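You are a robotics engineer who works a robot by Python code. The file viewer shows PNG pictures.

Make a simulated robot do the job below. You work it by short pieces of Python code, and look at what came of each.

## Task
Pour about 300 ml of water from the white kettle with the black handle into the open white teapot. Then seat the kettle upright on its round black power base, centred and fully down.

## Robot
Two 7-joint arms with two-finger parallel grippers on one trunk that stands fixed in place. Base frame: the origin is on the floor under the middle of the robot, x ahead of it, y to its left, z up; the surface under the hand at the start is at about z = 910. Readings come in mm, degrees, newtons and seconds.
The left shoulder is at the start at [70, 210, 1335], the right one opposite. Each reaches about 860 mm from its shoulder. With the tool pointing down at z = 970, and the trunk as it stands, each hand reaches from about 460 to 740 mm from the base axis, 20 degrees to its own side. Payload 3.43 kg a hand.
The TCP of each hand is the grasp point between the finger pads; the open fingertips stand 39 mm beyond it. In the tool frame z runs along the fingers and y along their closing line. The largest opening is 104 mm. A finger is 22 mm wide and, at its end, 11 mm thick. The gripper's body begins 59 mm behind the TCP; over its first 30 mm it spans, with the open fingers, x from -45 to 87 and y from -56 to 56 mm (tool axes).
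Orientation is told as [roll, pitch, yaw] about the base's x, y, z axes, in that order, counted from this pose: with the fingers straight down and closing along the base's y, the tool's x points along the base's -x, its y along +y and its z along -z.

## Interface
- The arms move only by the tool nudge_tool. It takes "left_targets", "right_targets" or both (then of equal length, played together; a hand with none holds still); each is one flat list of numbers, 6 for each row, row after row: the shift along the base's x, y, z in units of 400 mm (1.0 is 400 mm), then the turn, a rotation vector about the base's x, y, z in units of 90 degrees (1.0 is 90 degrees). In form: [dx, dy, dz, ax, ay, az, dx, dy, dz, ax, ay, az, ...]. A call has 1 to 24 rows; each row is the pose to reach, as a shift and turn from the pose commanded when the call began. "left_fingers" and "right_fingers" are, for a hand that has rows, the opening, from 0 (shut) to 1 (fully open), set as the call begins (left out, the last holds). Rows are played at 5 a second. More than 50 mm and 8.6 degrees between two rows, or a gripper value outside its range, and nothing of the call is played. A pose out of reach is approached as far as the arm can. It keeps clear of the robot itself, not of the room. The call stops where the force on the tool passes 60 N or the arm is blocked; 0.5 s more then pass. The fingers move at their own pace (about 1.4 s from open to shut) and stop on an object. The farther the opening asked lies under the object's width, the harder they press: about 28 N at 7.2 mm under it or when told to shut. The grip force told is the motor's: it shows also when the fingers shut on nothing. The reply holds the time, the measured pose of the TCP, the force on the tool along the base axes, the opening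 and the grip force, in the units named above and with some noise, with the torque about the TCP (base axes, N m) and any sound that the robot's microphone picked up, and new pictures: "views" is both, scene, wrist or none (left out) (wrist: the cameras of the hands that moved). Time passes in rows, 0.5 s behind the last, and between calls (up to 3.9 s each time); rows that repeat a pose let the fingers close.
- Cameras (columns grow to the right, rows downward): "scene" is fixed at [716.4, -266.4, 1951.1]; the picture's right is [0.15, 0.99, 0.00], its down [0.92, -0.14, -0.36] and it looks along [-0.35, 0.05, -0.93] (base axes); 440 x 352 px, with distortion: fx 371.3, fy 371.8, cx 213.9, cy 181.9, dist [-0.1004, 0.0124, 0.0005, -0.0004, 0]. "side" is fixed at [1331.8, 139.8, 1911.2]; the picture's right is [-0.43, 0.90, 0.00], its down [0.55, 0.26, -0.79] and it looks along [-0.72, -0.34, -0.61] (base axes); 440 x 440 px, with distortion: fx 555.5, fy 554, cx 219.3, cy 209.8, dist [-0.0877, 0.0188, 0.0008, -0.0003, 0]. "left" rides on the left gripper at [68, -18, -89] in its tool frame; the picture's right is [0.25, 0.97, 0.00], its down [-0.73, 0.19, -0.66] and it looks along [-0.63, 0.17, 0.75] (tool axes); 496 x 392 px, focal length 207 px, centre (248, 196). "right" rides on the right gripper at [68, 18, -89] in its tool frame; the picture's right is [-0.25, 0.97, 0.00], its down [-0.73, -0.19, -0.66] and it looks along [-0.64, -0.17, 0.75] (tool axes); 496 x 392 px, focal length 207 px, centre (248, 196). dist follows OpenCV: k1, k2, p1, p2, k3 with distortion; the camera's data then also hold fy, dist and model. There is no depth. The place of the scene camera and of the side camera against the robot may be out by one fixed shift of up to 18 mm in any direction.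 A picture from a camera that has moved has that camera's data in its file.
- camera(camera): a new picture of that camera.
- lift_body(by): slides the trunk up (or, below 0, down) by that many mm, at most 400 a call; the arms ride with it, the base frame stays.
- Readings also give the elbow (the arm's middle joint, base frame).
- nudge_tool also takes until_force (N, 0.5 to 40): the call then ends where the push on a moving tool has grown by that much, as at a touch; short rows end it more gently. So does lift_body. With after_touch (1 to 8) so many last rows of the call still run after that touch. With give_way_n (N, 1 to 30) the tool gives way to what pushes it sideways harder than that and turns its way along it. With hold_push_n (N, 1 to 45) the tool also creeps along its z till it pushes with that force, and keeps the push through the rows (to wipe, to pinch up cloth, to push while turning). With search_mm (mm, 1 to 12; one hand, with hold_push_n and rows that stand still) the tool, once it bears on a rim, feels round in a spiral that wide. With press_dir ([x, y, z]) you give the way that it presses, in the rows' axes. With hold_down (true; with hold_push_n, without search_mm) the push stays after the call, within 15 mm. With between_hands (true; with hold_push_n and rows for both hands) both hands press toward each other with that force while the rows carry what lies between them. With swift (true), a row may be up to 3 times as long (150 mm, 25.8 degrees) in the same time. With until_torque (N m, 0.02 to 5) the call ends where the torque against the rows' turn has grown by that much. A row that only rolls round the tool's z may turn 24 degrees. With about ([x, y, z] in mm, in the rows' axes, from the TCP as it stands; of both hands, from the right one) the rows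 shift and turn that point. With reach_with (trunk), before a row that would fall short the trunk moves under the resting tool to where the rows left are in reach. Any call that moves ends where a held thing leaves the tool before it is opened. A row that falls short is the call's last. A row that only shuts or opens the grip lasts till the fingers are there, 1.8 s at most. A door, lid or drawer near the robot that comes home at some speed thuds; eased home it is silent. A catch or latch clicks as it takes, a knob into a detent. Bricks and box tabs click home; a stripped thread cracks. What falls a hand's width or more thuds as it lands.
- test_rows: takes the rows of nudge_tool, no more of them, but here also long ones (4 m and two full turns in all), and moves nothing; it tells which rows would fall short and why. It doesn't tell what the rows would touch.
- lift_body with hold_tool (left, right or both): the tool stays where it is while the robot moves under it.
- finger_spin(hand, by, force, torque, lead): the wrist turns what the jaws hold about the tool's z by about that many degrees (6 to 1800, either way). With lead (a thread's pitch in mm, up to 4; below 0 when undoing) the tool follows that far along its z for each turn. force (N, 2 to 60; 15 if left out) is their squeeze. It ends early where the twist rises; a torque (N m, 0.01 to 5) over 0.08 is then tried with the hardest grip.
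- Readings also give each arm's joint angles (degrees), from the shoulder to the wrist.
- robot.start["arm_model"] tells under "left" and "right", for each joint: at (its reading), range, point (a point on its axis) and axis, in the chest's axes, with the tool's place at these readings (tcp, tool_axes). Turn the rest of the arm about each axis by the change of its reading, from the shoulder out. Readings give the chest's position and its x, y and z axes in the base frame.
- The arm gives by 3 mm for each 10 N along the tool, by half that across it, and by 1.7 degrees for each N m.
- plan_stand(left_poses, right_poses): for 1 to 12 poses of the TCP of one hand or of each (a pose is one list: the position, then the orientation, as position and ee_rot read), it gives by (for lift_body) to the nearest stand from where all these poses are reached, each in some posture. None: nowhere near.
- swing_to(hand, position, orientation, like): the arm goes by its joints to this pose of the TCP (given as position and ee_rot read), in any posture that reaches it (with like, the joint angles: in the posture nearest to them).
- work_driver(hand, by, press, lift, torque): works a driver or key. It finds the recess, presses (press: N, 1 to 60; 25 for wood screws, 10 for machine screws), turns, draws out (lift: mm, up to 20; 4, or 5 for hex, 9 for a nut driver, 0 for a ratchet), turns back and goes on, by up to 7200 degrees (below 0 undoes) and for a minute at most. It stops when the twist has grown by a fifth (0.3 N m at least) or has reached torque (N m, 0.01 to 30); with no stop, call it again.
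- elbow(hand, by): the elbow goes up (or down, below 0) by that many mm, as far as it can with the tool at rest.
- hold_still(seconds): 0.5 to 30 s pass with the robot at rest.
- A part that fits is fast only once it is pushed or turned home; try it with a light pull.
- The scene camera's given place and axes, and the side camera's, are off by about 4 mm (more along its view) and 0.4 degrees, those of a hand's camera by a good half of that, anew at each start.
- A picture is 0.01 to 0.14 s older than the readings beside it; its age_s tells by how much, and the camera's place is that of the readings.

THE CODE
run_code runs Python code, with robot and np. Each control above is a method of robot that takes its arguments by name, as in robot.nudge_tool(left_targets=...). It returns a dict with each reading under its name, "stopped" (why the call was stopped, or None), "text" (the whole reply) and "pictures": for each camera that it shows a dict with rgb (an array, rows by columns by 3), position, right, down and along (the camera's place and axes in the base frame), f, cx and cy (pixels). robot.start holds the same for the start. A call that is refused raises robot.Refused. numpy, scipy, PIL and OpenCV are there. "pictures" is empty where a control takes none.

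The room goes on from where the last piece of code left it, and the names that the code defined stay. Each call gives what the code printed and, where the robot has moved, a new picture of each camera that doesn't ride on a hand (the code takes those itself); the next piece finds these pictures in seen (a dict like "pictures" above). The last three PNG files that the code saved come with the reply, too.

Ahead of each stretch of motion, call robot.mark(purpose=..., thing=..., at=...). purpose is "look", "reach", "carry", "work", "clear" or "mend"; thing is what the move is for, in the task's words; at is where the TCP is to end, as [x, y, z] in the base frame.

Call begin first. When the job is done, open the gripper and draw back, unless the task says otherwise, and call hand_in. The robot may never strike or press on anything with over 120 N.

Request:
begin()

```text
The code runs in /workdir/runs/start0.
time: 0.0
left_position: [377.9, 10.6, 1344.9]
left_ee_rot: [0.0, 0.0, 0.0]
left_ft_force: [0.7, -0.2, -0.4]
left_wrist_torque: [-0.01, 0.02, 0.01]
left_finger_gap: 104.0
left_gripper_force: 0.0
left_joint angles: [152.8, 8.6, -113.9, 109.7, -52.8, 53.6, -163.7]
left_elbow: [242.5, 238.5, 1644.5]
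right_position: [312.1, -383.9, 1323.4]
right_ee_rot: [0.0, 0.1, 0.0]
right_ft_force: [0.0, 0.5, 0.0]
right_wrist_torque: [-0.02, 0.05, 0.03]
right_finger_gap: 104.1
right_gripper_force: 0.0
right_joint angles: [4.2, 132.1, 20.1, 125.4, -79.5, 47.0, 136.2]
right_elbow: [82.5, -465.8, 1579.7]
trunk travel left (down, up): [-830.0, 110.0]
chest position: [2.5, -1.9, 1334.7]
chest axes: [[1.0, 0.0, -0.0024], [0.0, 1.0, 0.0016], [0.0024, -0.0016, 1.0]]
at 0 s; pictures: scene, side
```

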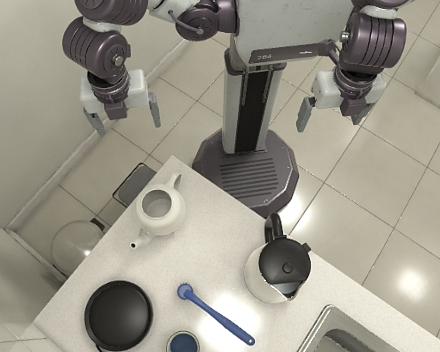

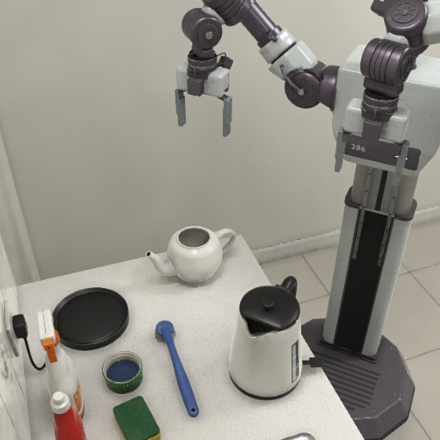

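```python
from PIL import Image
import cv2
def save(p,name,s=3,crop=None):
    im=p['rgb'] if isinstance(p,dict) else p
    if crop: im=im[crop[1]:crop[3],crop[0]:crop[2]]
    Image.fromarray(im).resize((int(im.shape[1]*s),int(im.shape[0]*s)),Image.LANCZOS).save(name)
P=robot.start['pictures']
for k,v in P.items(): print(k,{a:b for a,b in v.items() if a!='rgb'})
print({k:v for k,v in robot.start.items() if k not in('pictures','text')})
save(P['scene'],'a.png');save(P['side'],'b.png')
l=robot.camera(camera='left');r=robot.camera(camera='right')
print(l['text'])
L0=l['pictures']['left'];R0=r['pictures']['right']
save(np.hstack([L0['rgb'],R0['rgb']]),'c.png',2)
```

```text
scene {'position': array([ 716.4, -266.4, 1951.1]), 'right': array([0.1489, 0.9889, 0.    ]), 'down': array([ 0.924 , -0.1391, -0.3561]), 'along': array([-0.3521,  0.053 , -0.9345]), 'f': 371.3, 'cx': 213.9, 'cy': 181.9, 'fy': 371.8, 'dist': array([-0.1004,  0.0124,  0.0005, -0.0004,  0.    ]), 'model': 'radial', 'age_s': 0.034}
right {'position': array([ 244.6, -365.3, 1413.3]), 'right': array([0.254 , 0.9672, 0.0017]), 'down': array([ 0.7301, -0.1929,  0.6555]), 'along': array([ 0.6343, -0.1654, -0.7551]), 'f': 207.2, 'cx': 248.0, 'cy': 196.0, 'age_s': 0.042}
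left {'position': array([ 309.7,   -8.7, 1433.9]), 'right': array([-2.527e-01,  9.676e-01, -1.000e-04]), 'down': array([0.731 , 0.191 , 0.6551]), 'along': array([ 0.6338,  0.1656, -0.7556]), 'f': 207.2, 'cx': 248.0, 'cy': 196.0, 'age_s': 0.021}
side {'position': array([1331.8,  139.8, 1911.2]), 'right': array([-0.4311,  0.9023,  0.    ]), 'down': array([ 0.5476,  0.2616, -0.7948]), 'along': array([-0.7172, -0.3426, -0.6068]), 'f': 555.5, 'cx': 219.3, 'cy': 209.8, 'fy': 554.0, 'dist': array([-0.0877,  0.0188,  0.0008, -0.0003,  0.    ]), 'model': 'radial', 'age_s': 0.048}
{'stopped': None, 'time': 0.0, 'left_position': [377.9, 10.6, 1344.9], 'left_ee_rot': [0.0, 0.0, 0.0], 'left_ft_force': [0.7, -0.2, -0.4], 'left_wrist_torque': [-0.01, 0.02, 0.01], 'left_finger_gap': 104.0, 'left_gripper_force': 0.0, 'left_joint angles': [152.8, 8.6, -113.9, 109.7, -52.8, 53.6, -163.7], 'left_elbow': [242.5, 238.5, 1644.5], 'right_position': [312.1, -383.9, 1323.4], 'right_ee_rot': [0.0, 0.1, 0.0], 'right_ft_force': [0.0, 0.5, 0.0], 'right_wrist_torque': [-0.02, 0.05, 0.03], 'right_finger_gap': 104.1, 'right_gripper_force': 0.0, 'right_joint angles': [4.2, 132.1, 20.1, 125.4, -79.5, 47.0, 136.2], 'right_elbow': [82.5, -465.8, 1579.7], 'trunk travel left (down, up)': [-830.0, 110.0], 'chest position': [2.5, -1.9, 1334.7], 'chest axes': [[1.0, 0.0, -0.0024], [0.0, 1.0, 0.0016], [0.0024, -0.0016, 1.0]], 'arm_model': {'left': {'at': [152.82, 8.6, -113.88, 109.74, -52.76, 53.64, -163.71], 'range': [[-66.0, 170.0], [-23.0, 147.0], [-147.0, 147.0], [2.0, 144.0], [-84.0, 84.0], [-115.0, 115.0], [-172.0, 172.0]], 'point': [[66.8, 140.9, 0.2], [66.8, 211.6, 0.1], [114.7, 227.7, 93.9], [239.2, 237.8, 310.9], [311.3, 31.6, 256.3], [370.0, 14.3, 211.7], [370.2, 14.1, 156.7]], 'axis': [[0.0, -1.0, 0.0016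], [-0.8907, 0.0007, 0.4546], [-0.4495, -0.151, -0.8804], [0.7869, 0.3995, -0.4703], [-0.5658, 0.1633, -0.8082], [0.2804, 0.9599, -0.0024], [-0.004, 0.0036, 1.0]], 'slides': [False, False, False, False, False, False, False], 'tcp': [370.8, 13.6, 12.2], 'tool_axes': [[-1.0, -0.0001, -0.004], [-0.0001, 1.0, -0.0036], [0.004, -0.0036, -1.0]]}, 'right': {'at': [4.21, 132.08, 20.06, 125.38, -79.49, 46.96, 136.17], 'range': [[-66.0, 170.0], [-23.0, 147.0], [-147.0, 147.0], [2.0, 144.0], [-84.0, 84.0], [-115.0, 115.0], [-172.0, 172.0]], 'point': [[66.8, -136.7, 0.6], [66.8, -207.4, 0.7], [61.4, -286.4, 72.0], [76.5, -463.7, 248.3], [264.8, -340.3, 243.1], [305.0, -378.7, 191.7], [305.2, -378.8, 136.7]], 'axis': [[0.0, -1.0, 0.0016], [-0.9971, -0.0001, -0.0759], [-0.0509, -0.7412, 0.6694], [-0.3949, 0.6305, 0.6682], [0.4896, -0.471, 0.7338], [0.6924, 0.7216, 0.0011], [0.0038, -0.0021, -1.0]], 'slides': [False, False, False, False, False, False, False], 'tcp': [305.7, -379.1, -7.8], 'tool_axes': [[-1.0, -0.0003, -0.0038], [-0.0003, 1.0, -0.0021], [0.0038, -0.0021, -1.0]]}}}
taken
at 0 s; pictures: a.png, b.png, c.png
```

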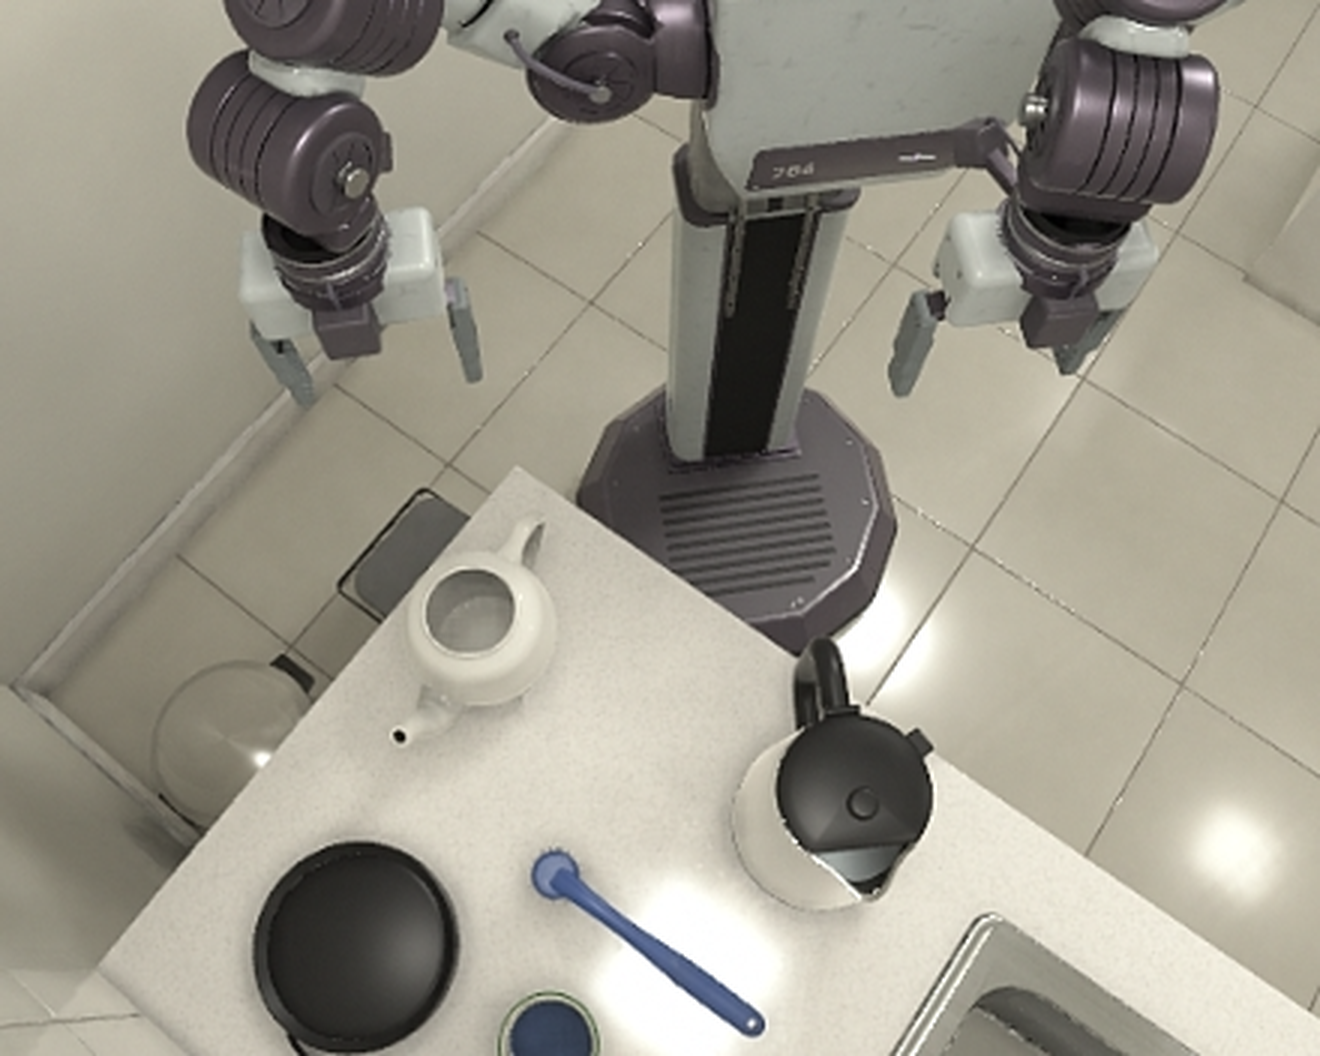

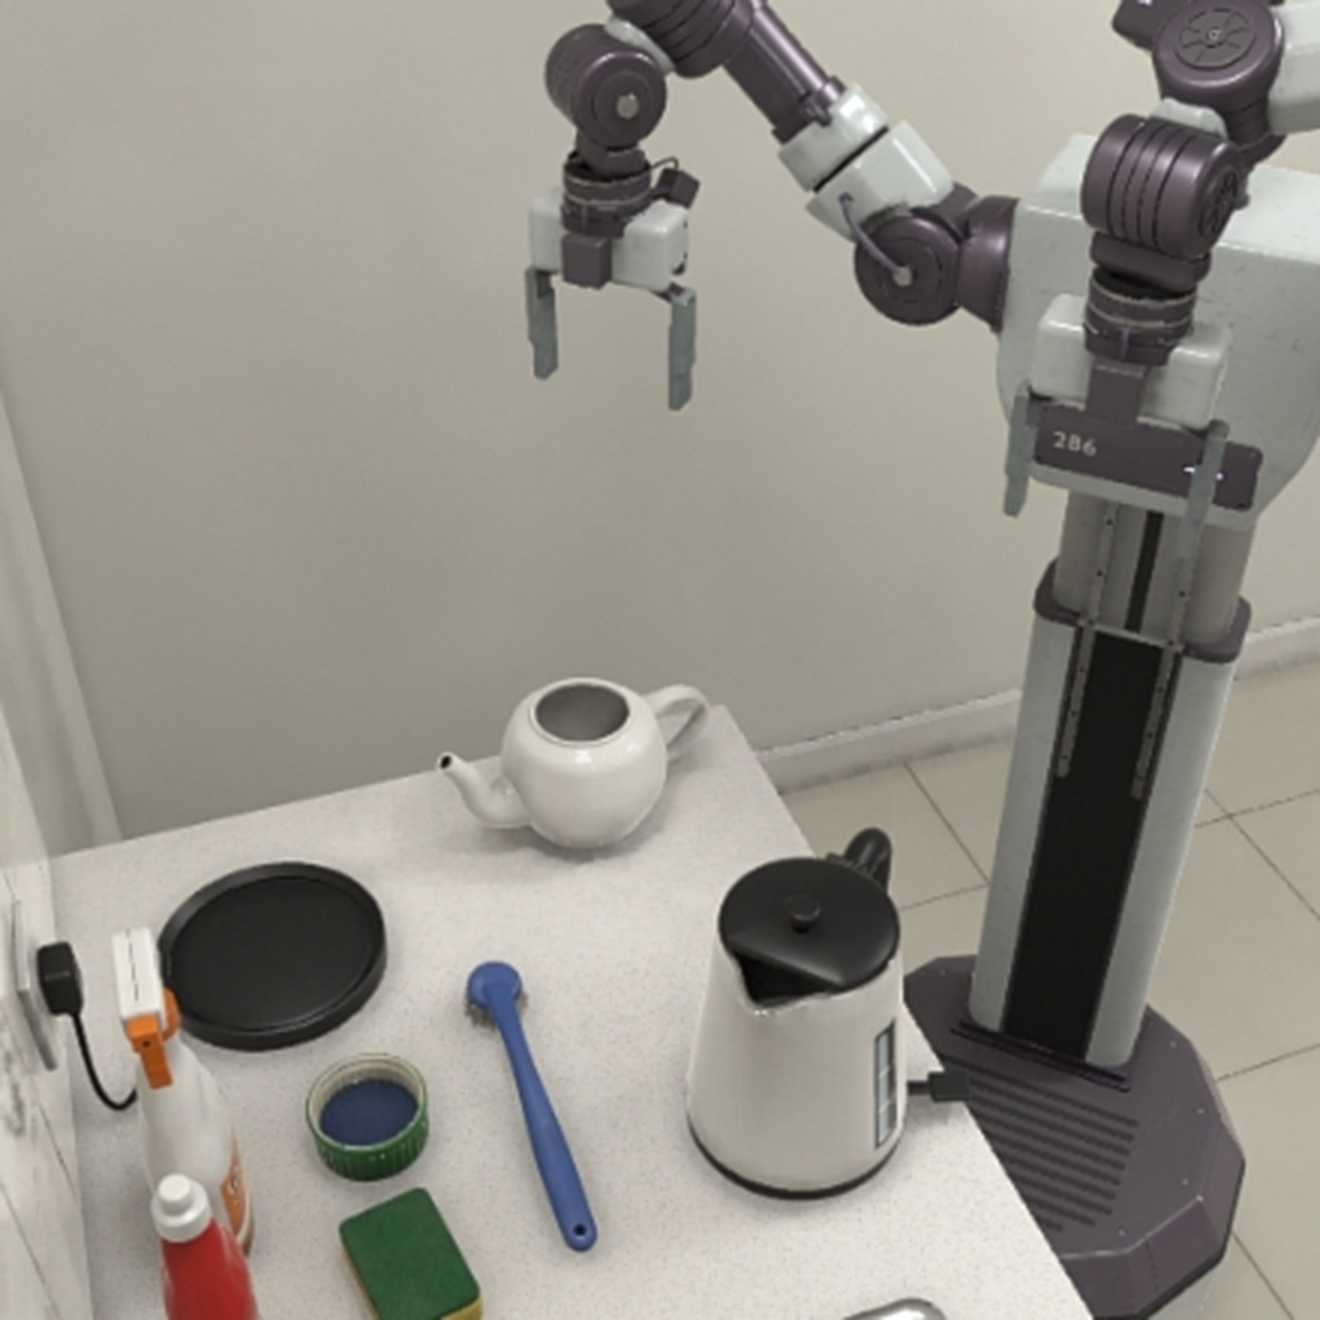

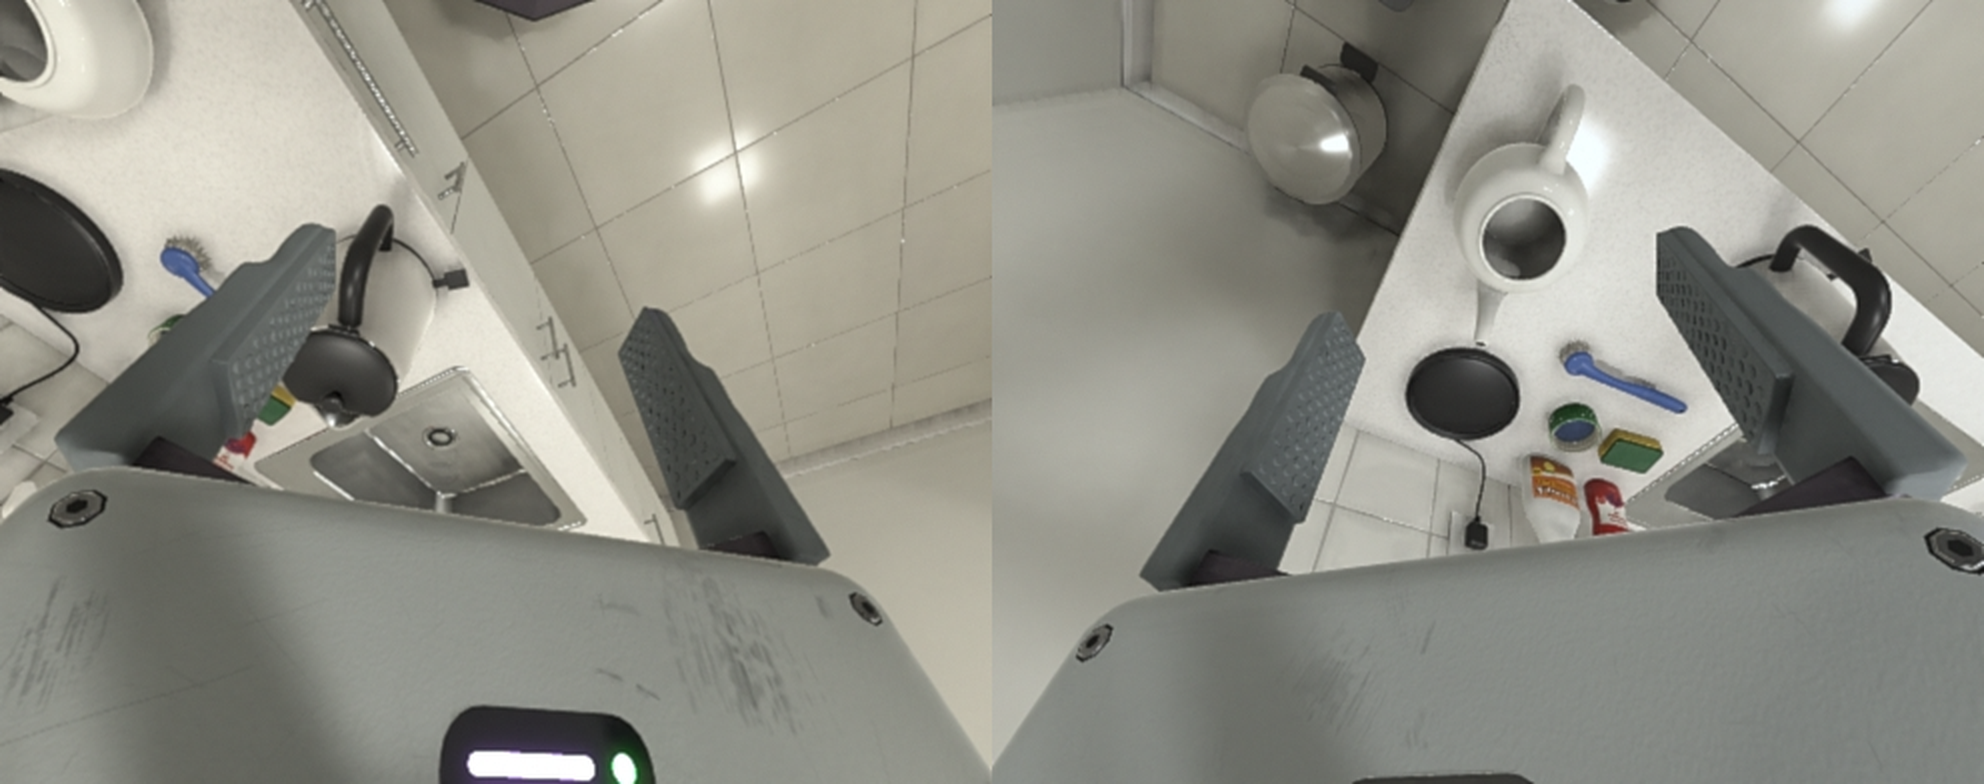

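```python
def avg(cam,n=8):
    ps=[robot.camera(camera=cam)['pictures'][cam] for i in range(n)]
    p=dict(ps[-1]); p['rgb']=np.mean([q['rgb'].astype(float) for q in ps],0).round().astype(np.uint8); return p
def proj(p,X):
    X=np.atleast_2d(np.array(X,float))-p['position']
    z=X@p['along']; x=X@p['right']/z; y=X@p['down']/z
    if 'dist' in p:
        k1,k2,p1,p2,k3=p['dist']; r2=x*x+y*y; d=1+k1*r2+k2*r2**2+k3*r2**3
        x,y=x*d+2*p1*x*y+p2*(r2+2*x*x), y*d+p1*(r2+2*y*y)+2*p2*x*y
    return np.stack([p['cx']+p['f']*x,p['cy']+p.get('fy',p['f'])*y],1)
def ray(p,uv):
    x=(uv[0]-p['cx'])/p['f']; y=(uv[1]-p['cy'])/p.get('fy',p['f'])
    if 'dist' in p:
        x,y=cv2.undistortPoints(np.array([[[x,y]]],float),np.eye(3),np.array(p['dist'],float))[0,0]
    d=x*p['right']+y*p['down']+p['along']; return d/np.linalg.norm(d)
def onz(p,uv,z):
    d=ray(p,uv); return p['position']+d*(z-p['position'][2])/d[2]
def tri(*obs):
    A=np.zeros((3,3));b=np.zeros(3)
    for p,uv in obs:
        d=ray(p,uv);M=np.eye(3)-np.outer(d,d);A+=M;b+=M@p['position']
    X=np.linalg.solve(A,b)
    return X.round(1),[ (proj(p,X)[0]-uv).round(1) for p,uv in obs]
from PIL import ImageDraw
def zoom(p,name,crop,s=8,curves=(),grid=10,gamma=1.0):
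    im=p['rgb'][crop[1]:crop[3],crop[0]:crop[2]]
    if gamma!=1: im=(255*(im/255.)**gamma).astype(np.uint8)
    I=Image.fromarray(im).resize((im.shape[1]*s,im.shape[0]*s),Image.BICUBIC); D=ImageDraw.Draw(I)
    f=lambda u,v:((u-crop[0]+.5)*s,(v-crop[1]+.5)*s)
    if grid:
        for u in range(-(-crop[0]//grid)*grid,crop[2],grid):
            x=f(u,0)[0]; D.line([x,0,x,8],fill='red'); D.text((x+2,8),str(u),fill='red')
            for v in range(-(-crop[1]//grid)*grid,crop[3],grid):
                y=f(u,v)[1]; D.line([x-1,y,x+1,y],fill='red');D.line([x,y-1,x,y+1],fill='red')
        for v in range(-(-crop[1]//grid)*grid,crop[3],grid):
            y=f(0,v)[1]; D.line([0,y,8,y],fill='red'); D.text((10,y-4),str(v),fill='red')
    cols=['lime','cyan','yellow','magenta','orange']
    for i,c in enumerate(curves):
        for u,v in proj(p,c):
            x,y=f(u,v); D.ellipse([x-1.2,y-1.2,x+1.2,y+1.2],fill=cols[i%5])
    if name: I.save(name)
    return I
S0=avg('scene');D0=avg('side');L0=avg('left');R0=avg('right')
print(robot.camera(camera='side').keys())
zoom(S0,'a.png',(225,200,330,315),9,gamma=.7);zoom(D0,'b.png',(215,265,335,410),8,gamma=.7);zoom(L0,'c.png',(125,90,245,225),8,gamma=.7)
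```

```text
dict_keys(['stopped', 'text', 'taken', 'pictures'])
at 0 s; pictures: a.png, b.png, c.png
```

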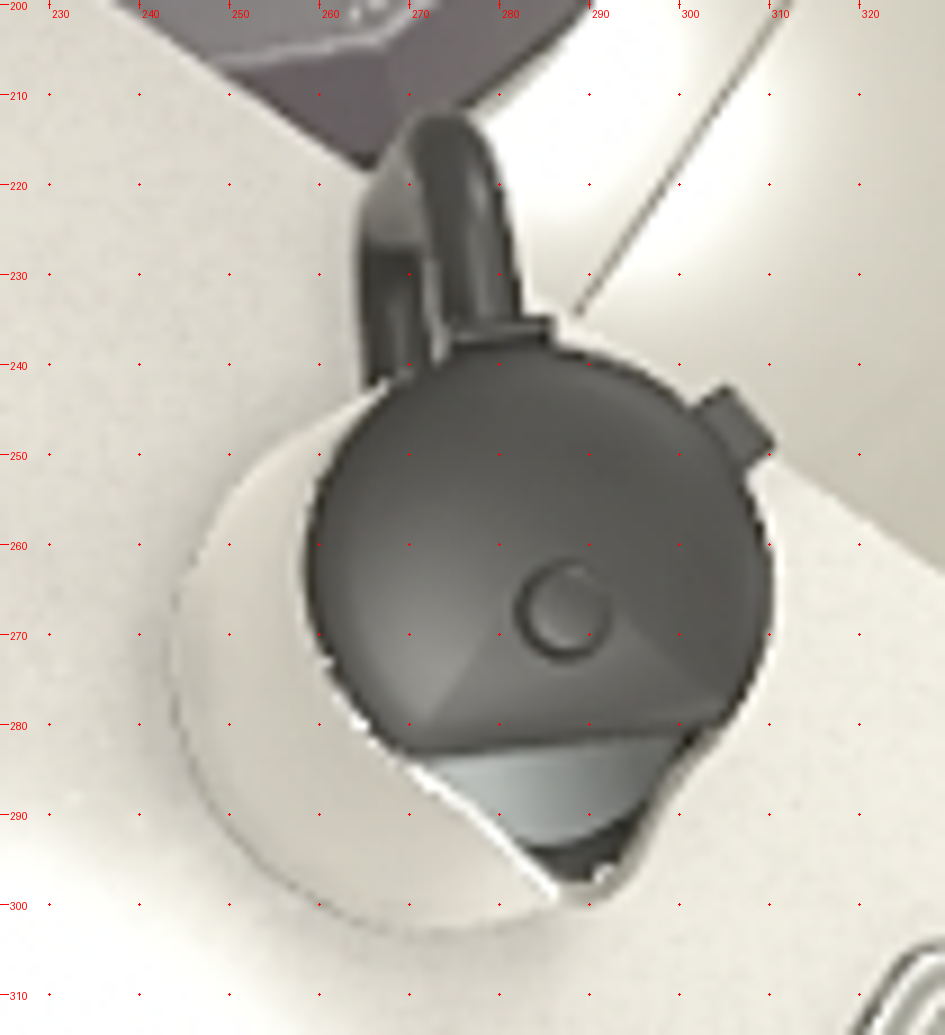

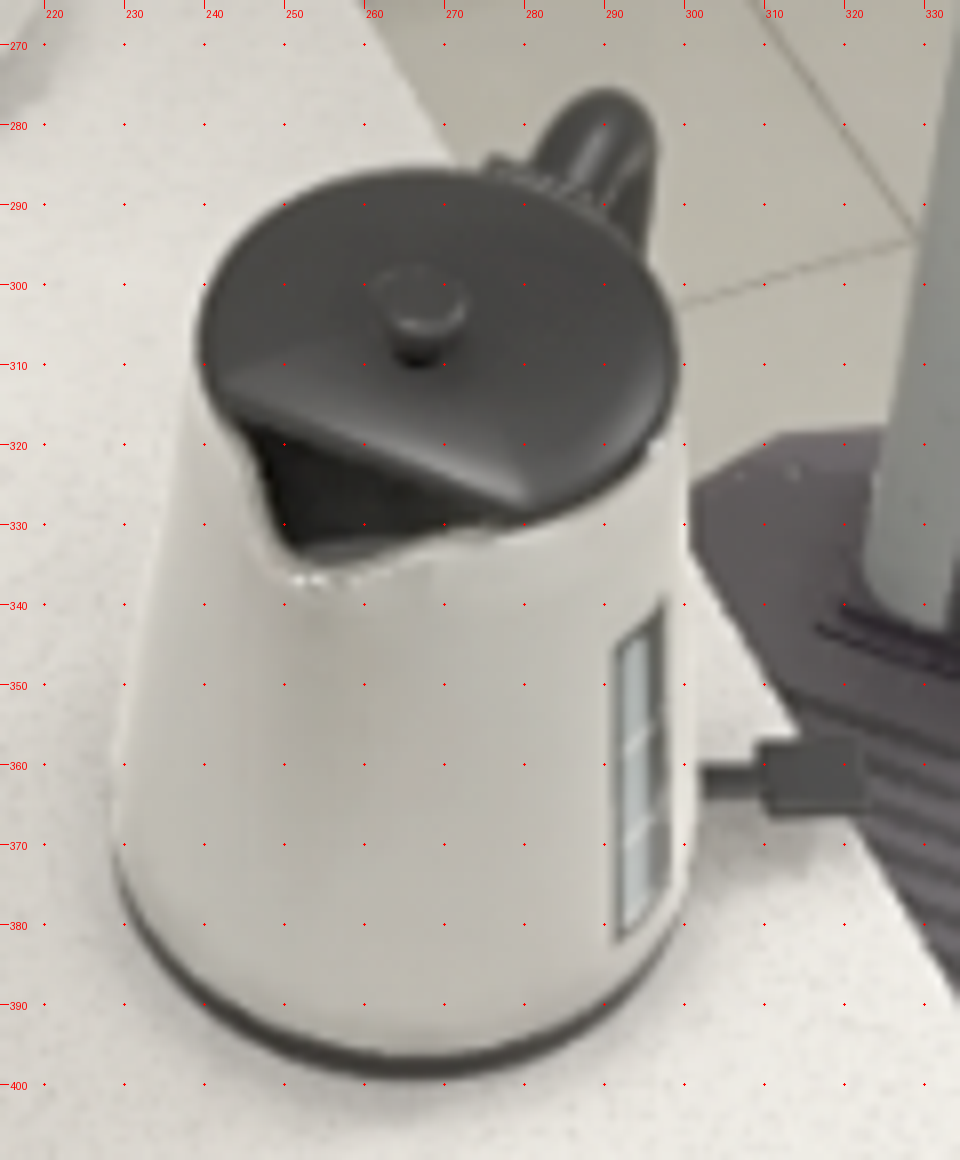

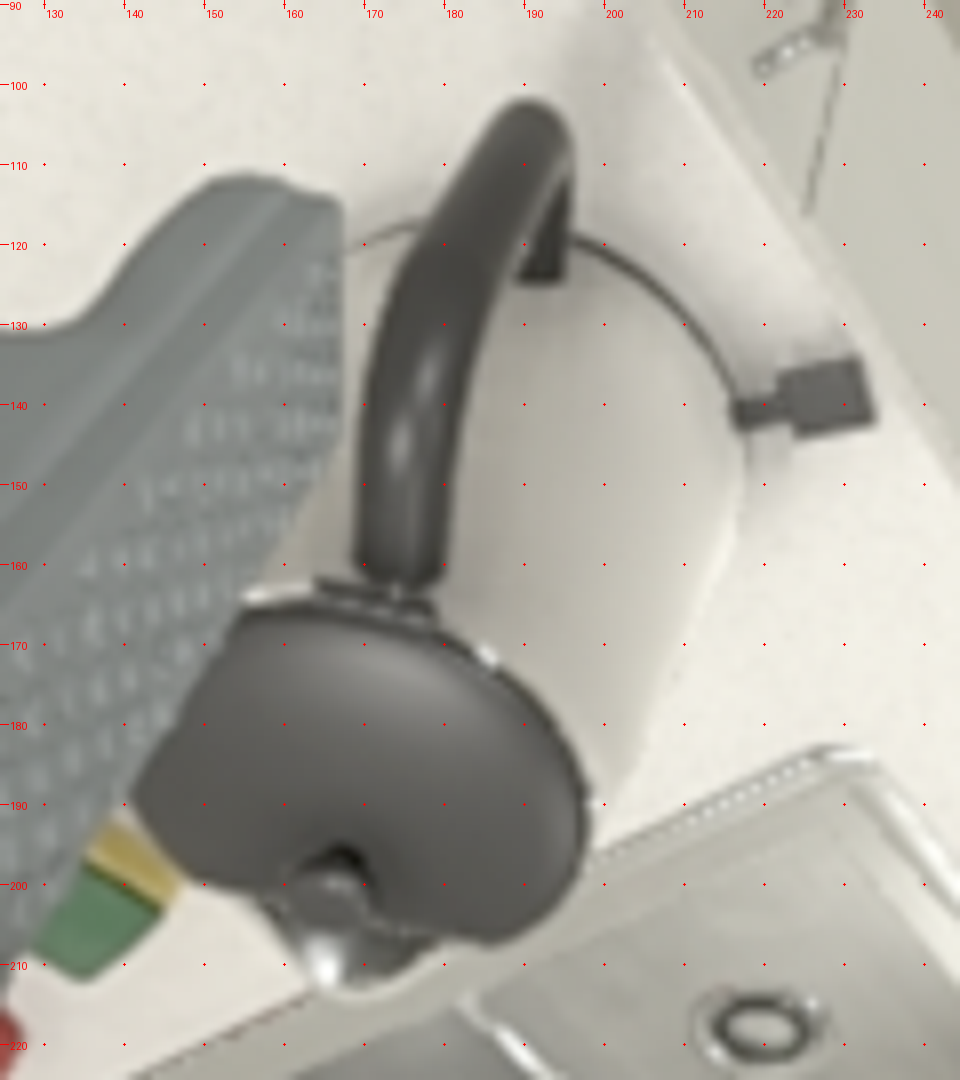

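```python
zoom(R0,'a.png',(355,95,480,220),8,gamma=.7)
A=zoom(S0,None,(120,160,200,260),8);B=zoom(D0,None,(140,200,250,300),8)
Image.fromarray(np.hstack([np.array(A),np.array(B)])).save('b.png')
zoom(R0,'c.png',(195,30,360,240),6,gamma=.8)
```

```text
at 0 s; pictures: a.png, b.png, c.png
```

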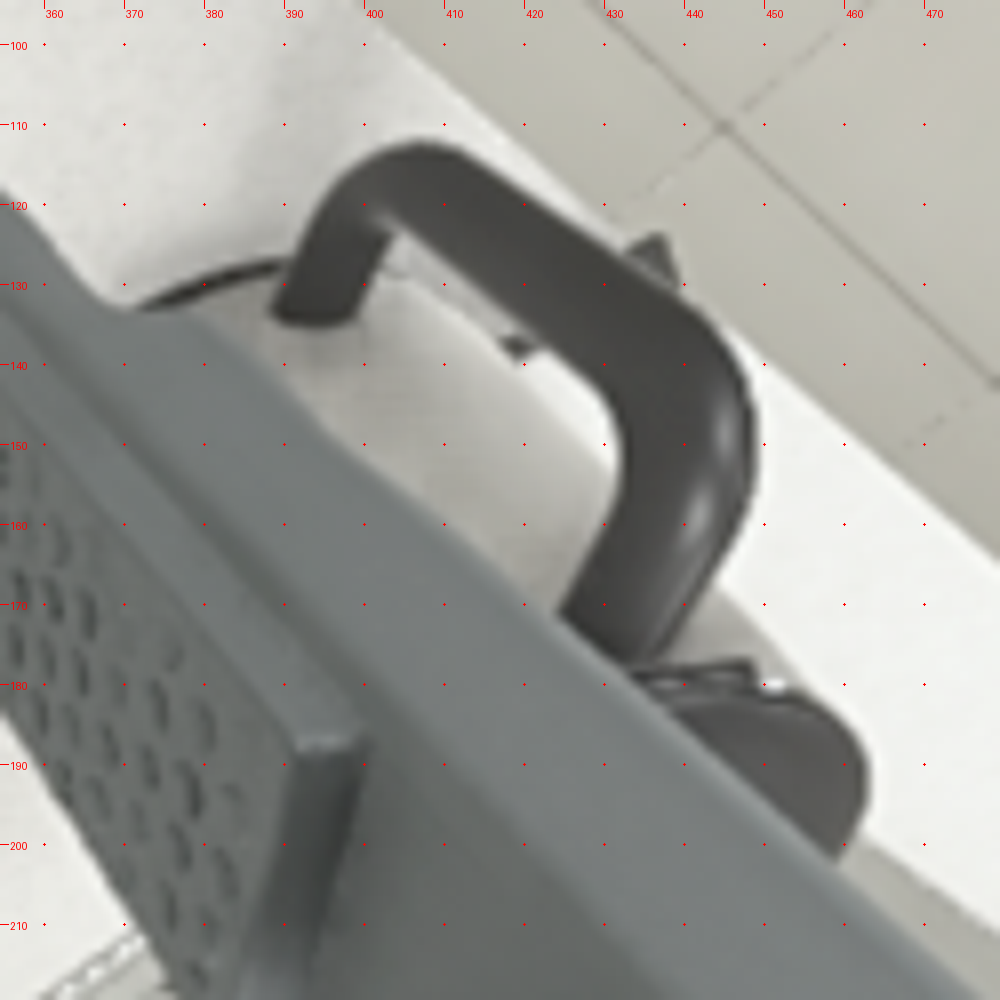

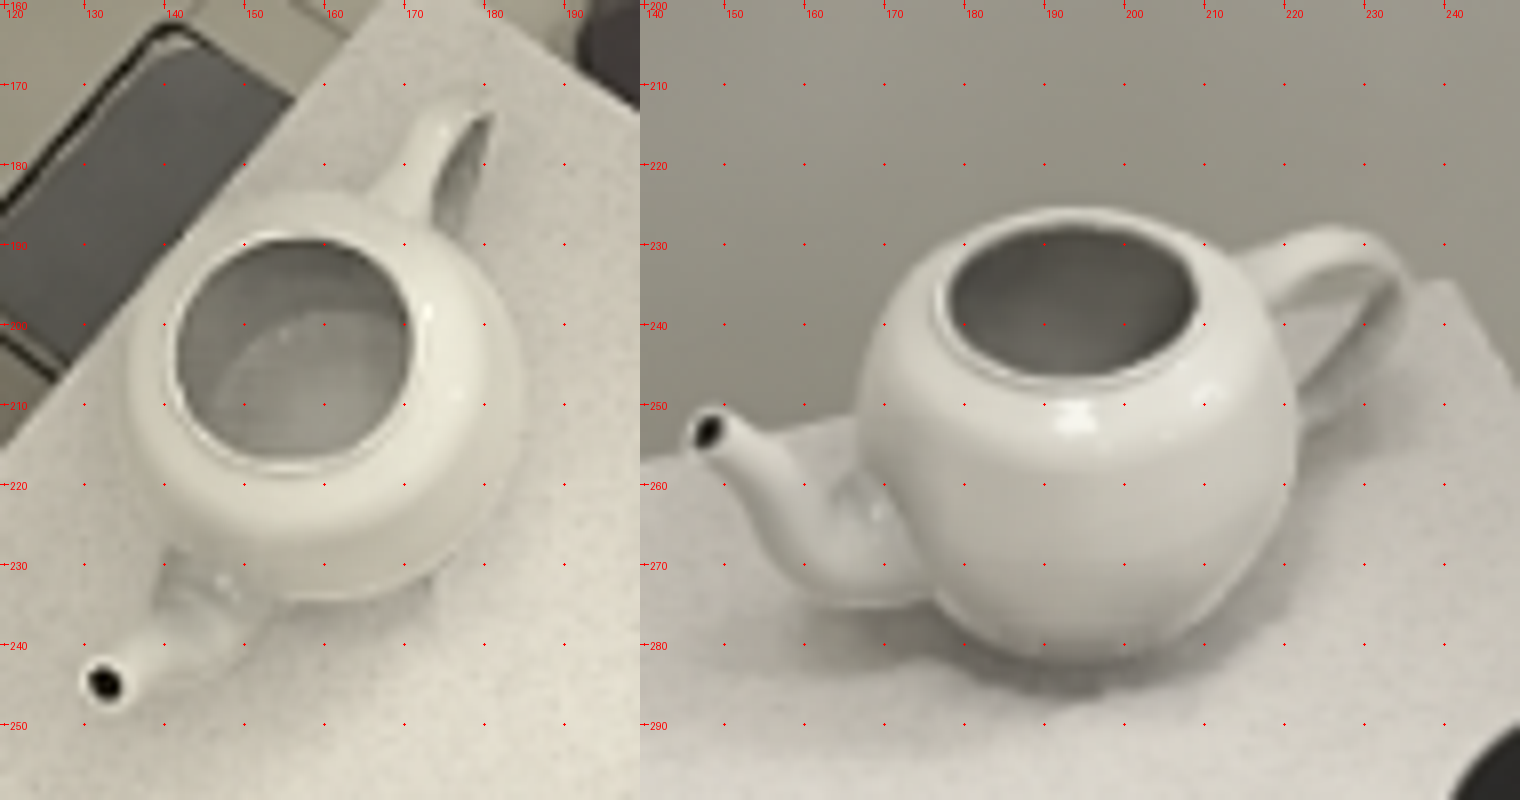

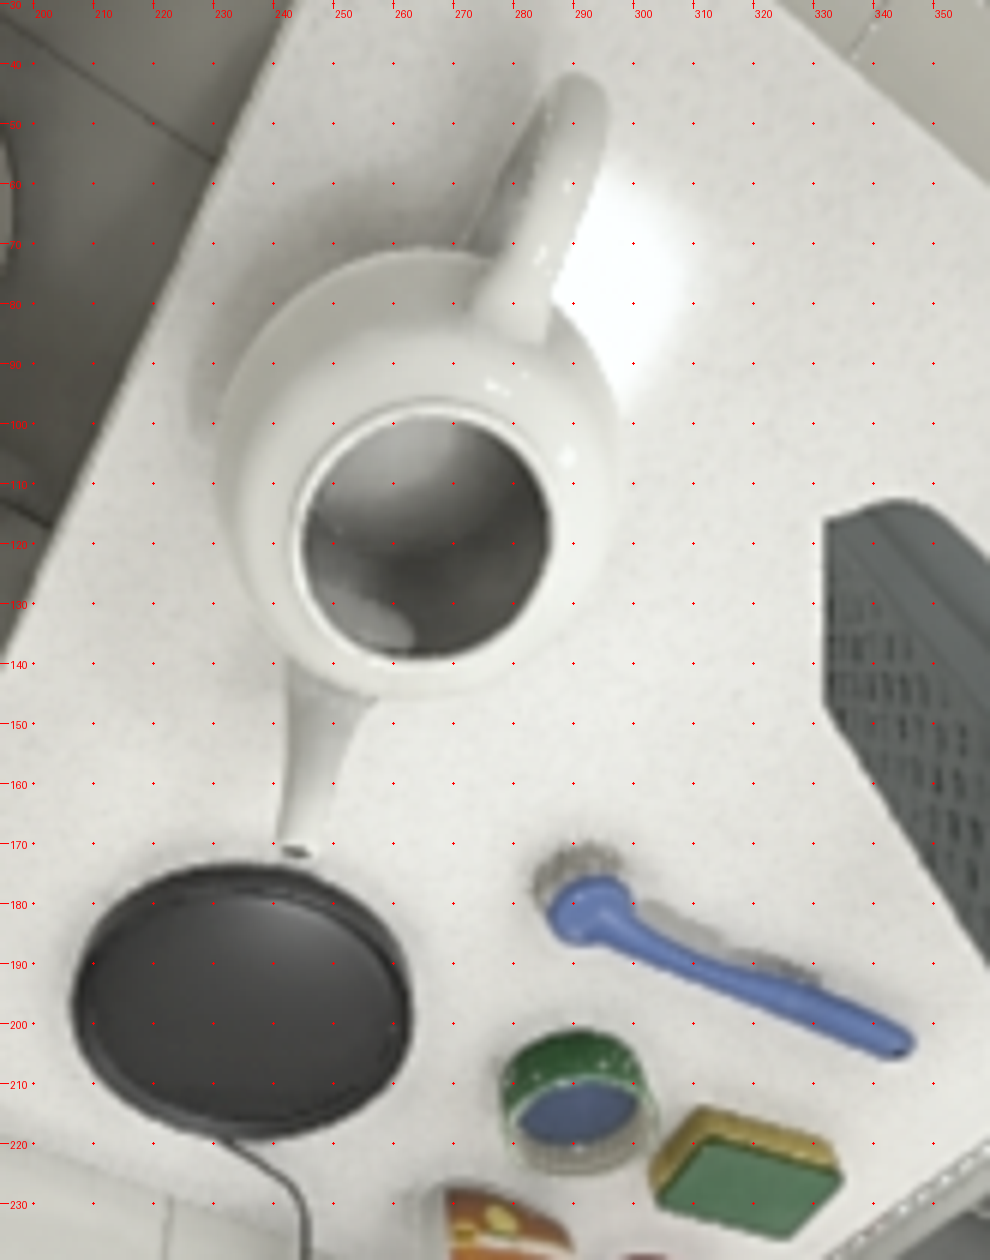

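```python
zoom(S0,'a.png',(70,265,270,352),7,gamma=.6)
zoom(D0,'b.png',(0,275,215,440),6,gamma=.6)
zoom(L0,'c.png',(0,0,130,200),6,gamma=.6)
```

```text
at 0 s; pictures: a.png, b.png, c.png
```

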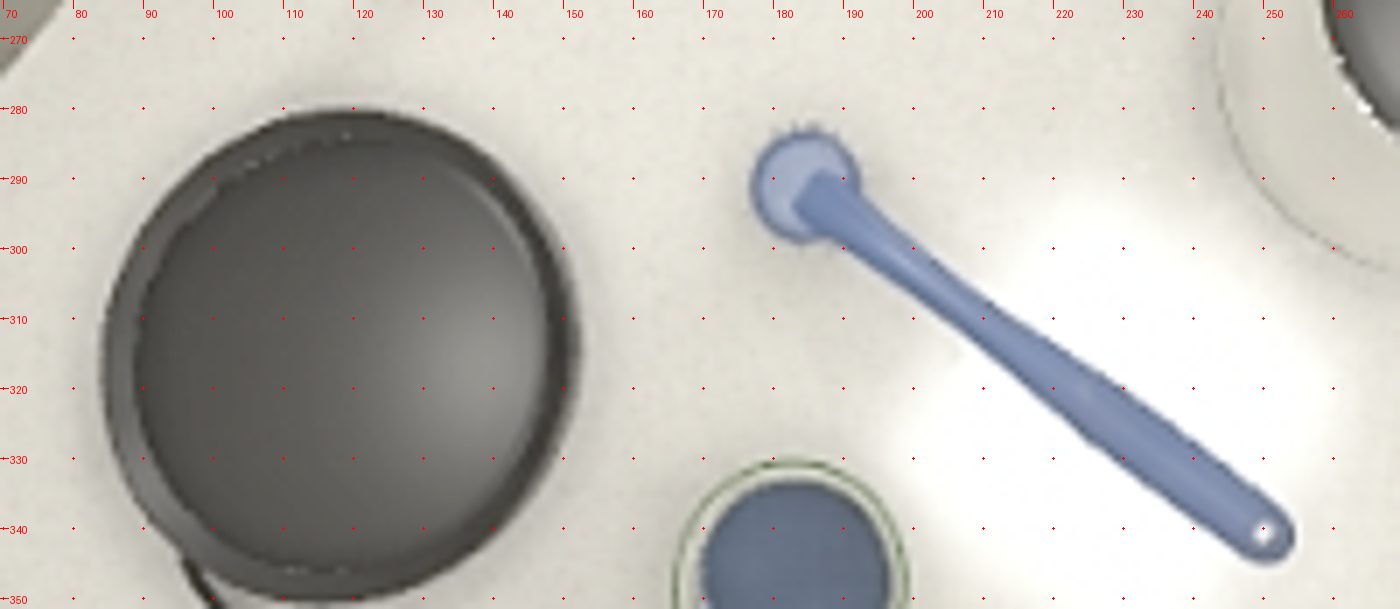

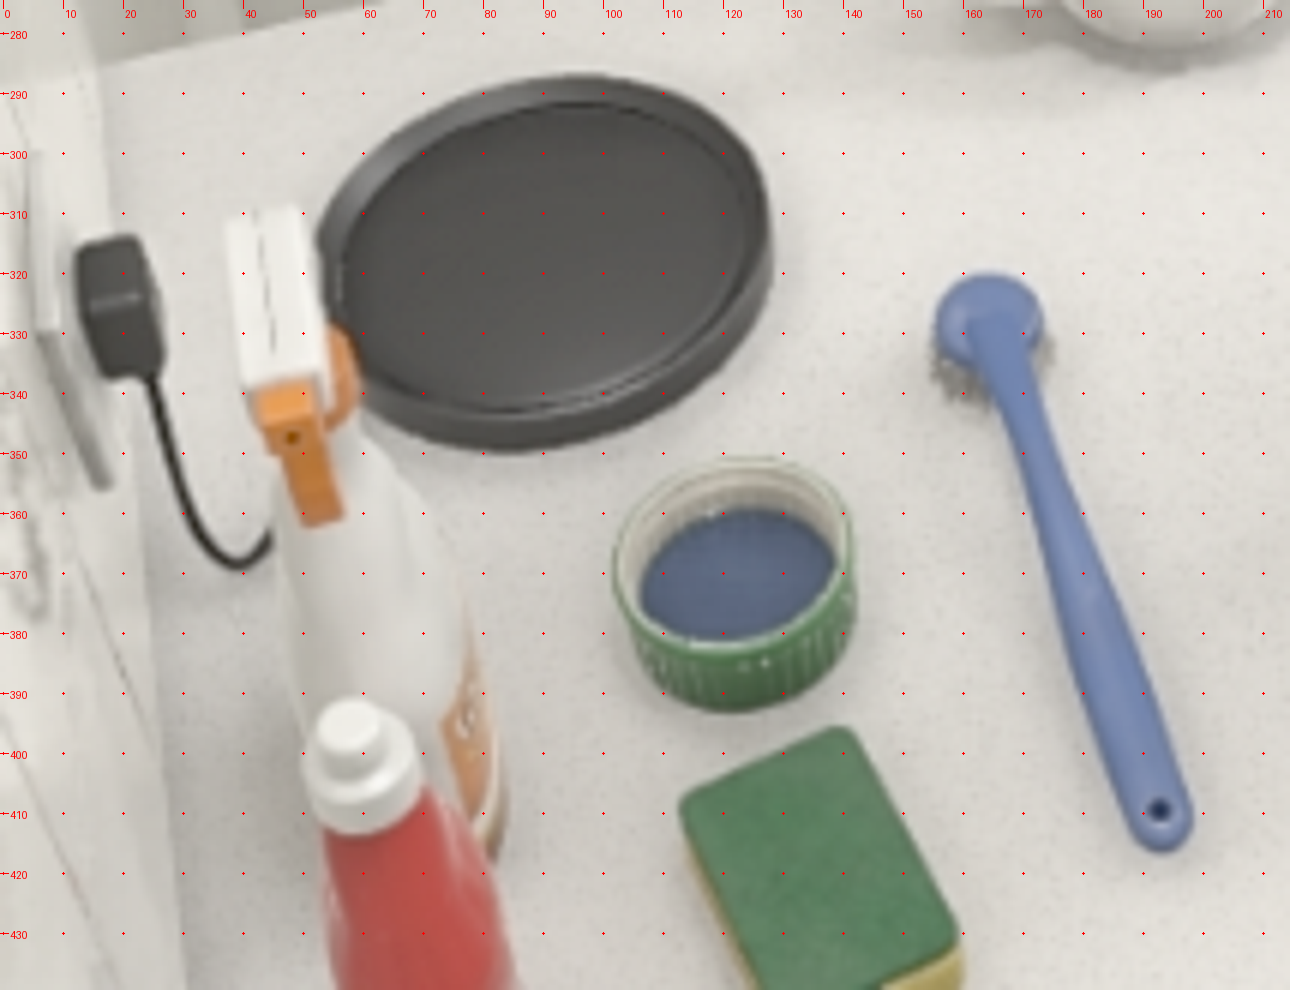

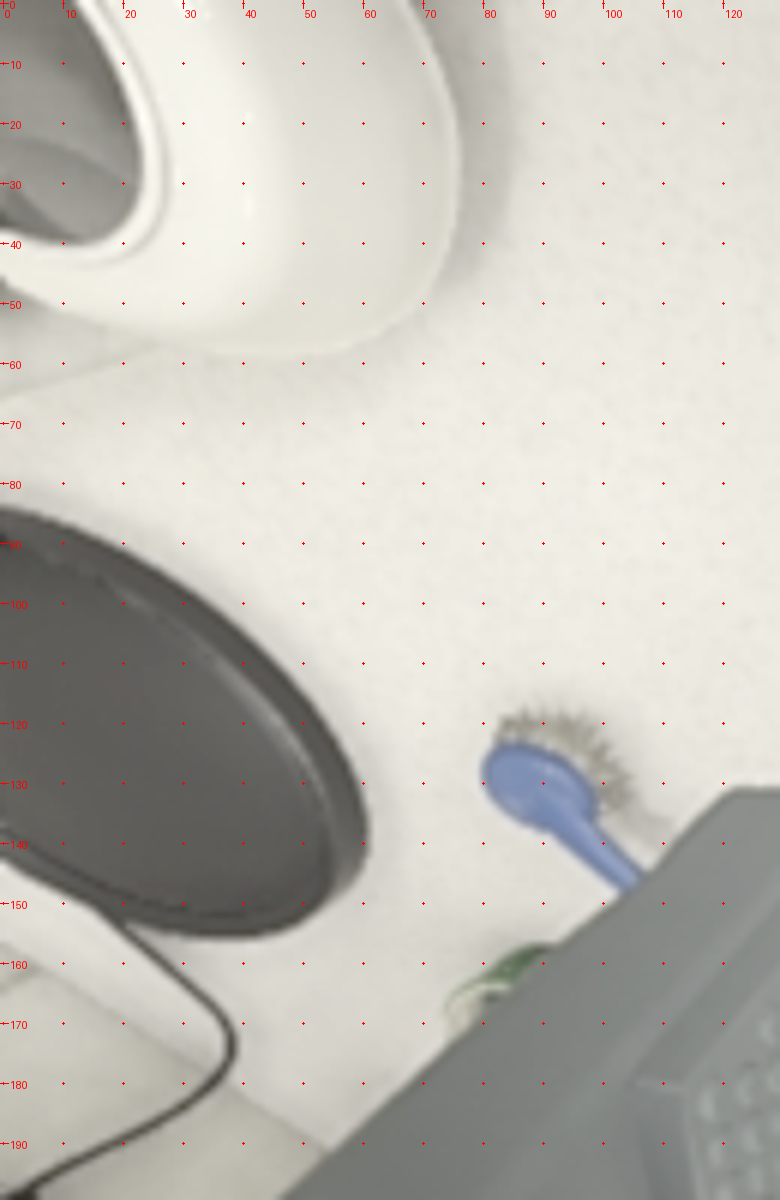

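```python
from scipy.spatial.transform import Rotation as Ro
T0=np.diag([-1.,1,-1])
def Rm(rpy): return Ro.from_euler('xyz',rpy,degrees=True).as_matrix()@T0
def rpy(R): return Ro.from_matrix(R@T0.T).as_euler('xyz',degrees=True)
def tips(pos,rot,gap=104):
    R=Rm(rot); return np.array([np.array(pos)+R@[x,s*y,39] for s in(-1,1) for y in(gap/2,gap/2+11) for x in(-11,11)])
st=robot.start
tl=tips(st['left_position'],st['left_ee_rot']);tr=tips(st['right_position'],st['right_ee_rot'])
def cat(ims,name,ax=1):
    a=[np.array(i) for i in ims]; h=max(i.shape[0] for i in a); w=max(i.shape[1] for i in a)
    a=[np.pad(i,((0,h-i.shape[0] if ax else 0),(0,0 if ax else w-i.shape[1]),(0,0))) for i in a]
    Image.fromarray(np.concatenate(a,ax)).save(name)
cat([zoom(S0,None,(75,85,175,145),10,[tr]),zoom(S0,None,(285,85,385,145),10,[tl])],'a.png',0)
cat([zoom(D0,None,(160,85,260,145),10,[tr]),zoom(D0,None,(320,130,420,195),10,[tl])],'b.png',0)
print(proj(S0,tr),proj(S0,tl),proj(D0,tr),proj(D0,tl))
```

```text
[[103.47850183 131.83369302]
 [103.10786767 122.55195197]
 [ 98.17379213 132.58575036]
 [ 97.86066251 123.29585143]
 [153.78383141 124.84425121]
 [152.86476458 115.65652759]
 [159.10694852 124.1195708 ]
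 [158.12981218 114.94350179]] [[301.52981089 129.30465139]
 [298.93121173 119.72869434]
 [296.17043417 129.99614406]
 [293.62607885 120.39857651]
 [351.10467457 122.99828717]
 [348.02737716 113.63823383]
 [356.22182749 122.35673905]
 [353.09777118 113.02061613]] [[183.28485121 122.84412597]
 [187.70964995 118.83037559]
 [179.18018162 121.88947428]
 [183.64100642 117.8984427 ]
 [223.35587434 132.20815676]
 [227.40783622 127.96954955]
 [227.72973059 133.23515077]
 [231.7387319  128.97167018]] [[340.77459258 168.61814031]
 [343.69520858 163.29395317]
 [335.45554984 167.31246064]
 [338.44439612 162.02288848]
 [392.57643485 181.40139555]
 [394.80608205 175.73651448]
 [398.21490526 182.80015057]
 [400.36661863 177.09782525]]
at 0 s; pictures: a.png, b.png
```

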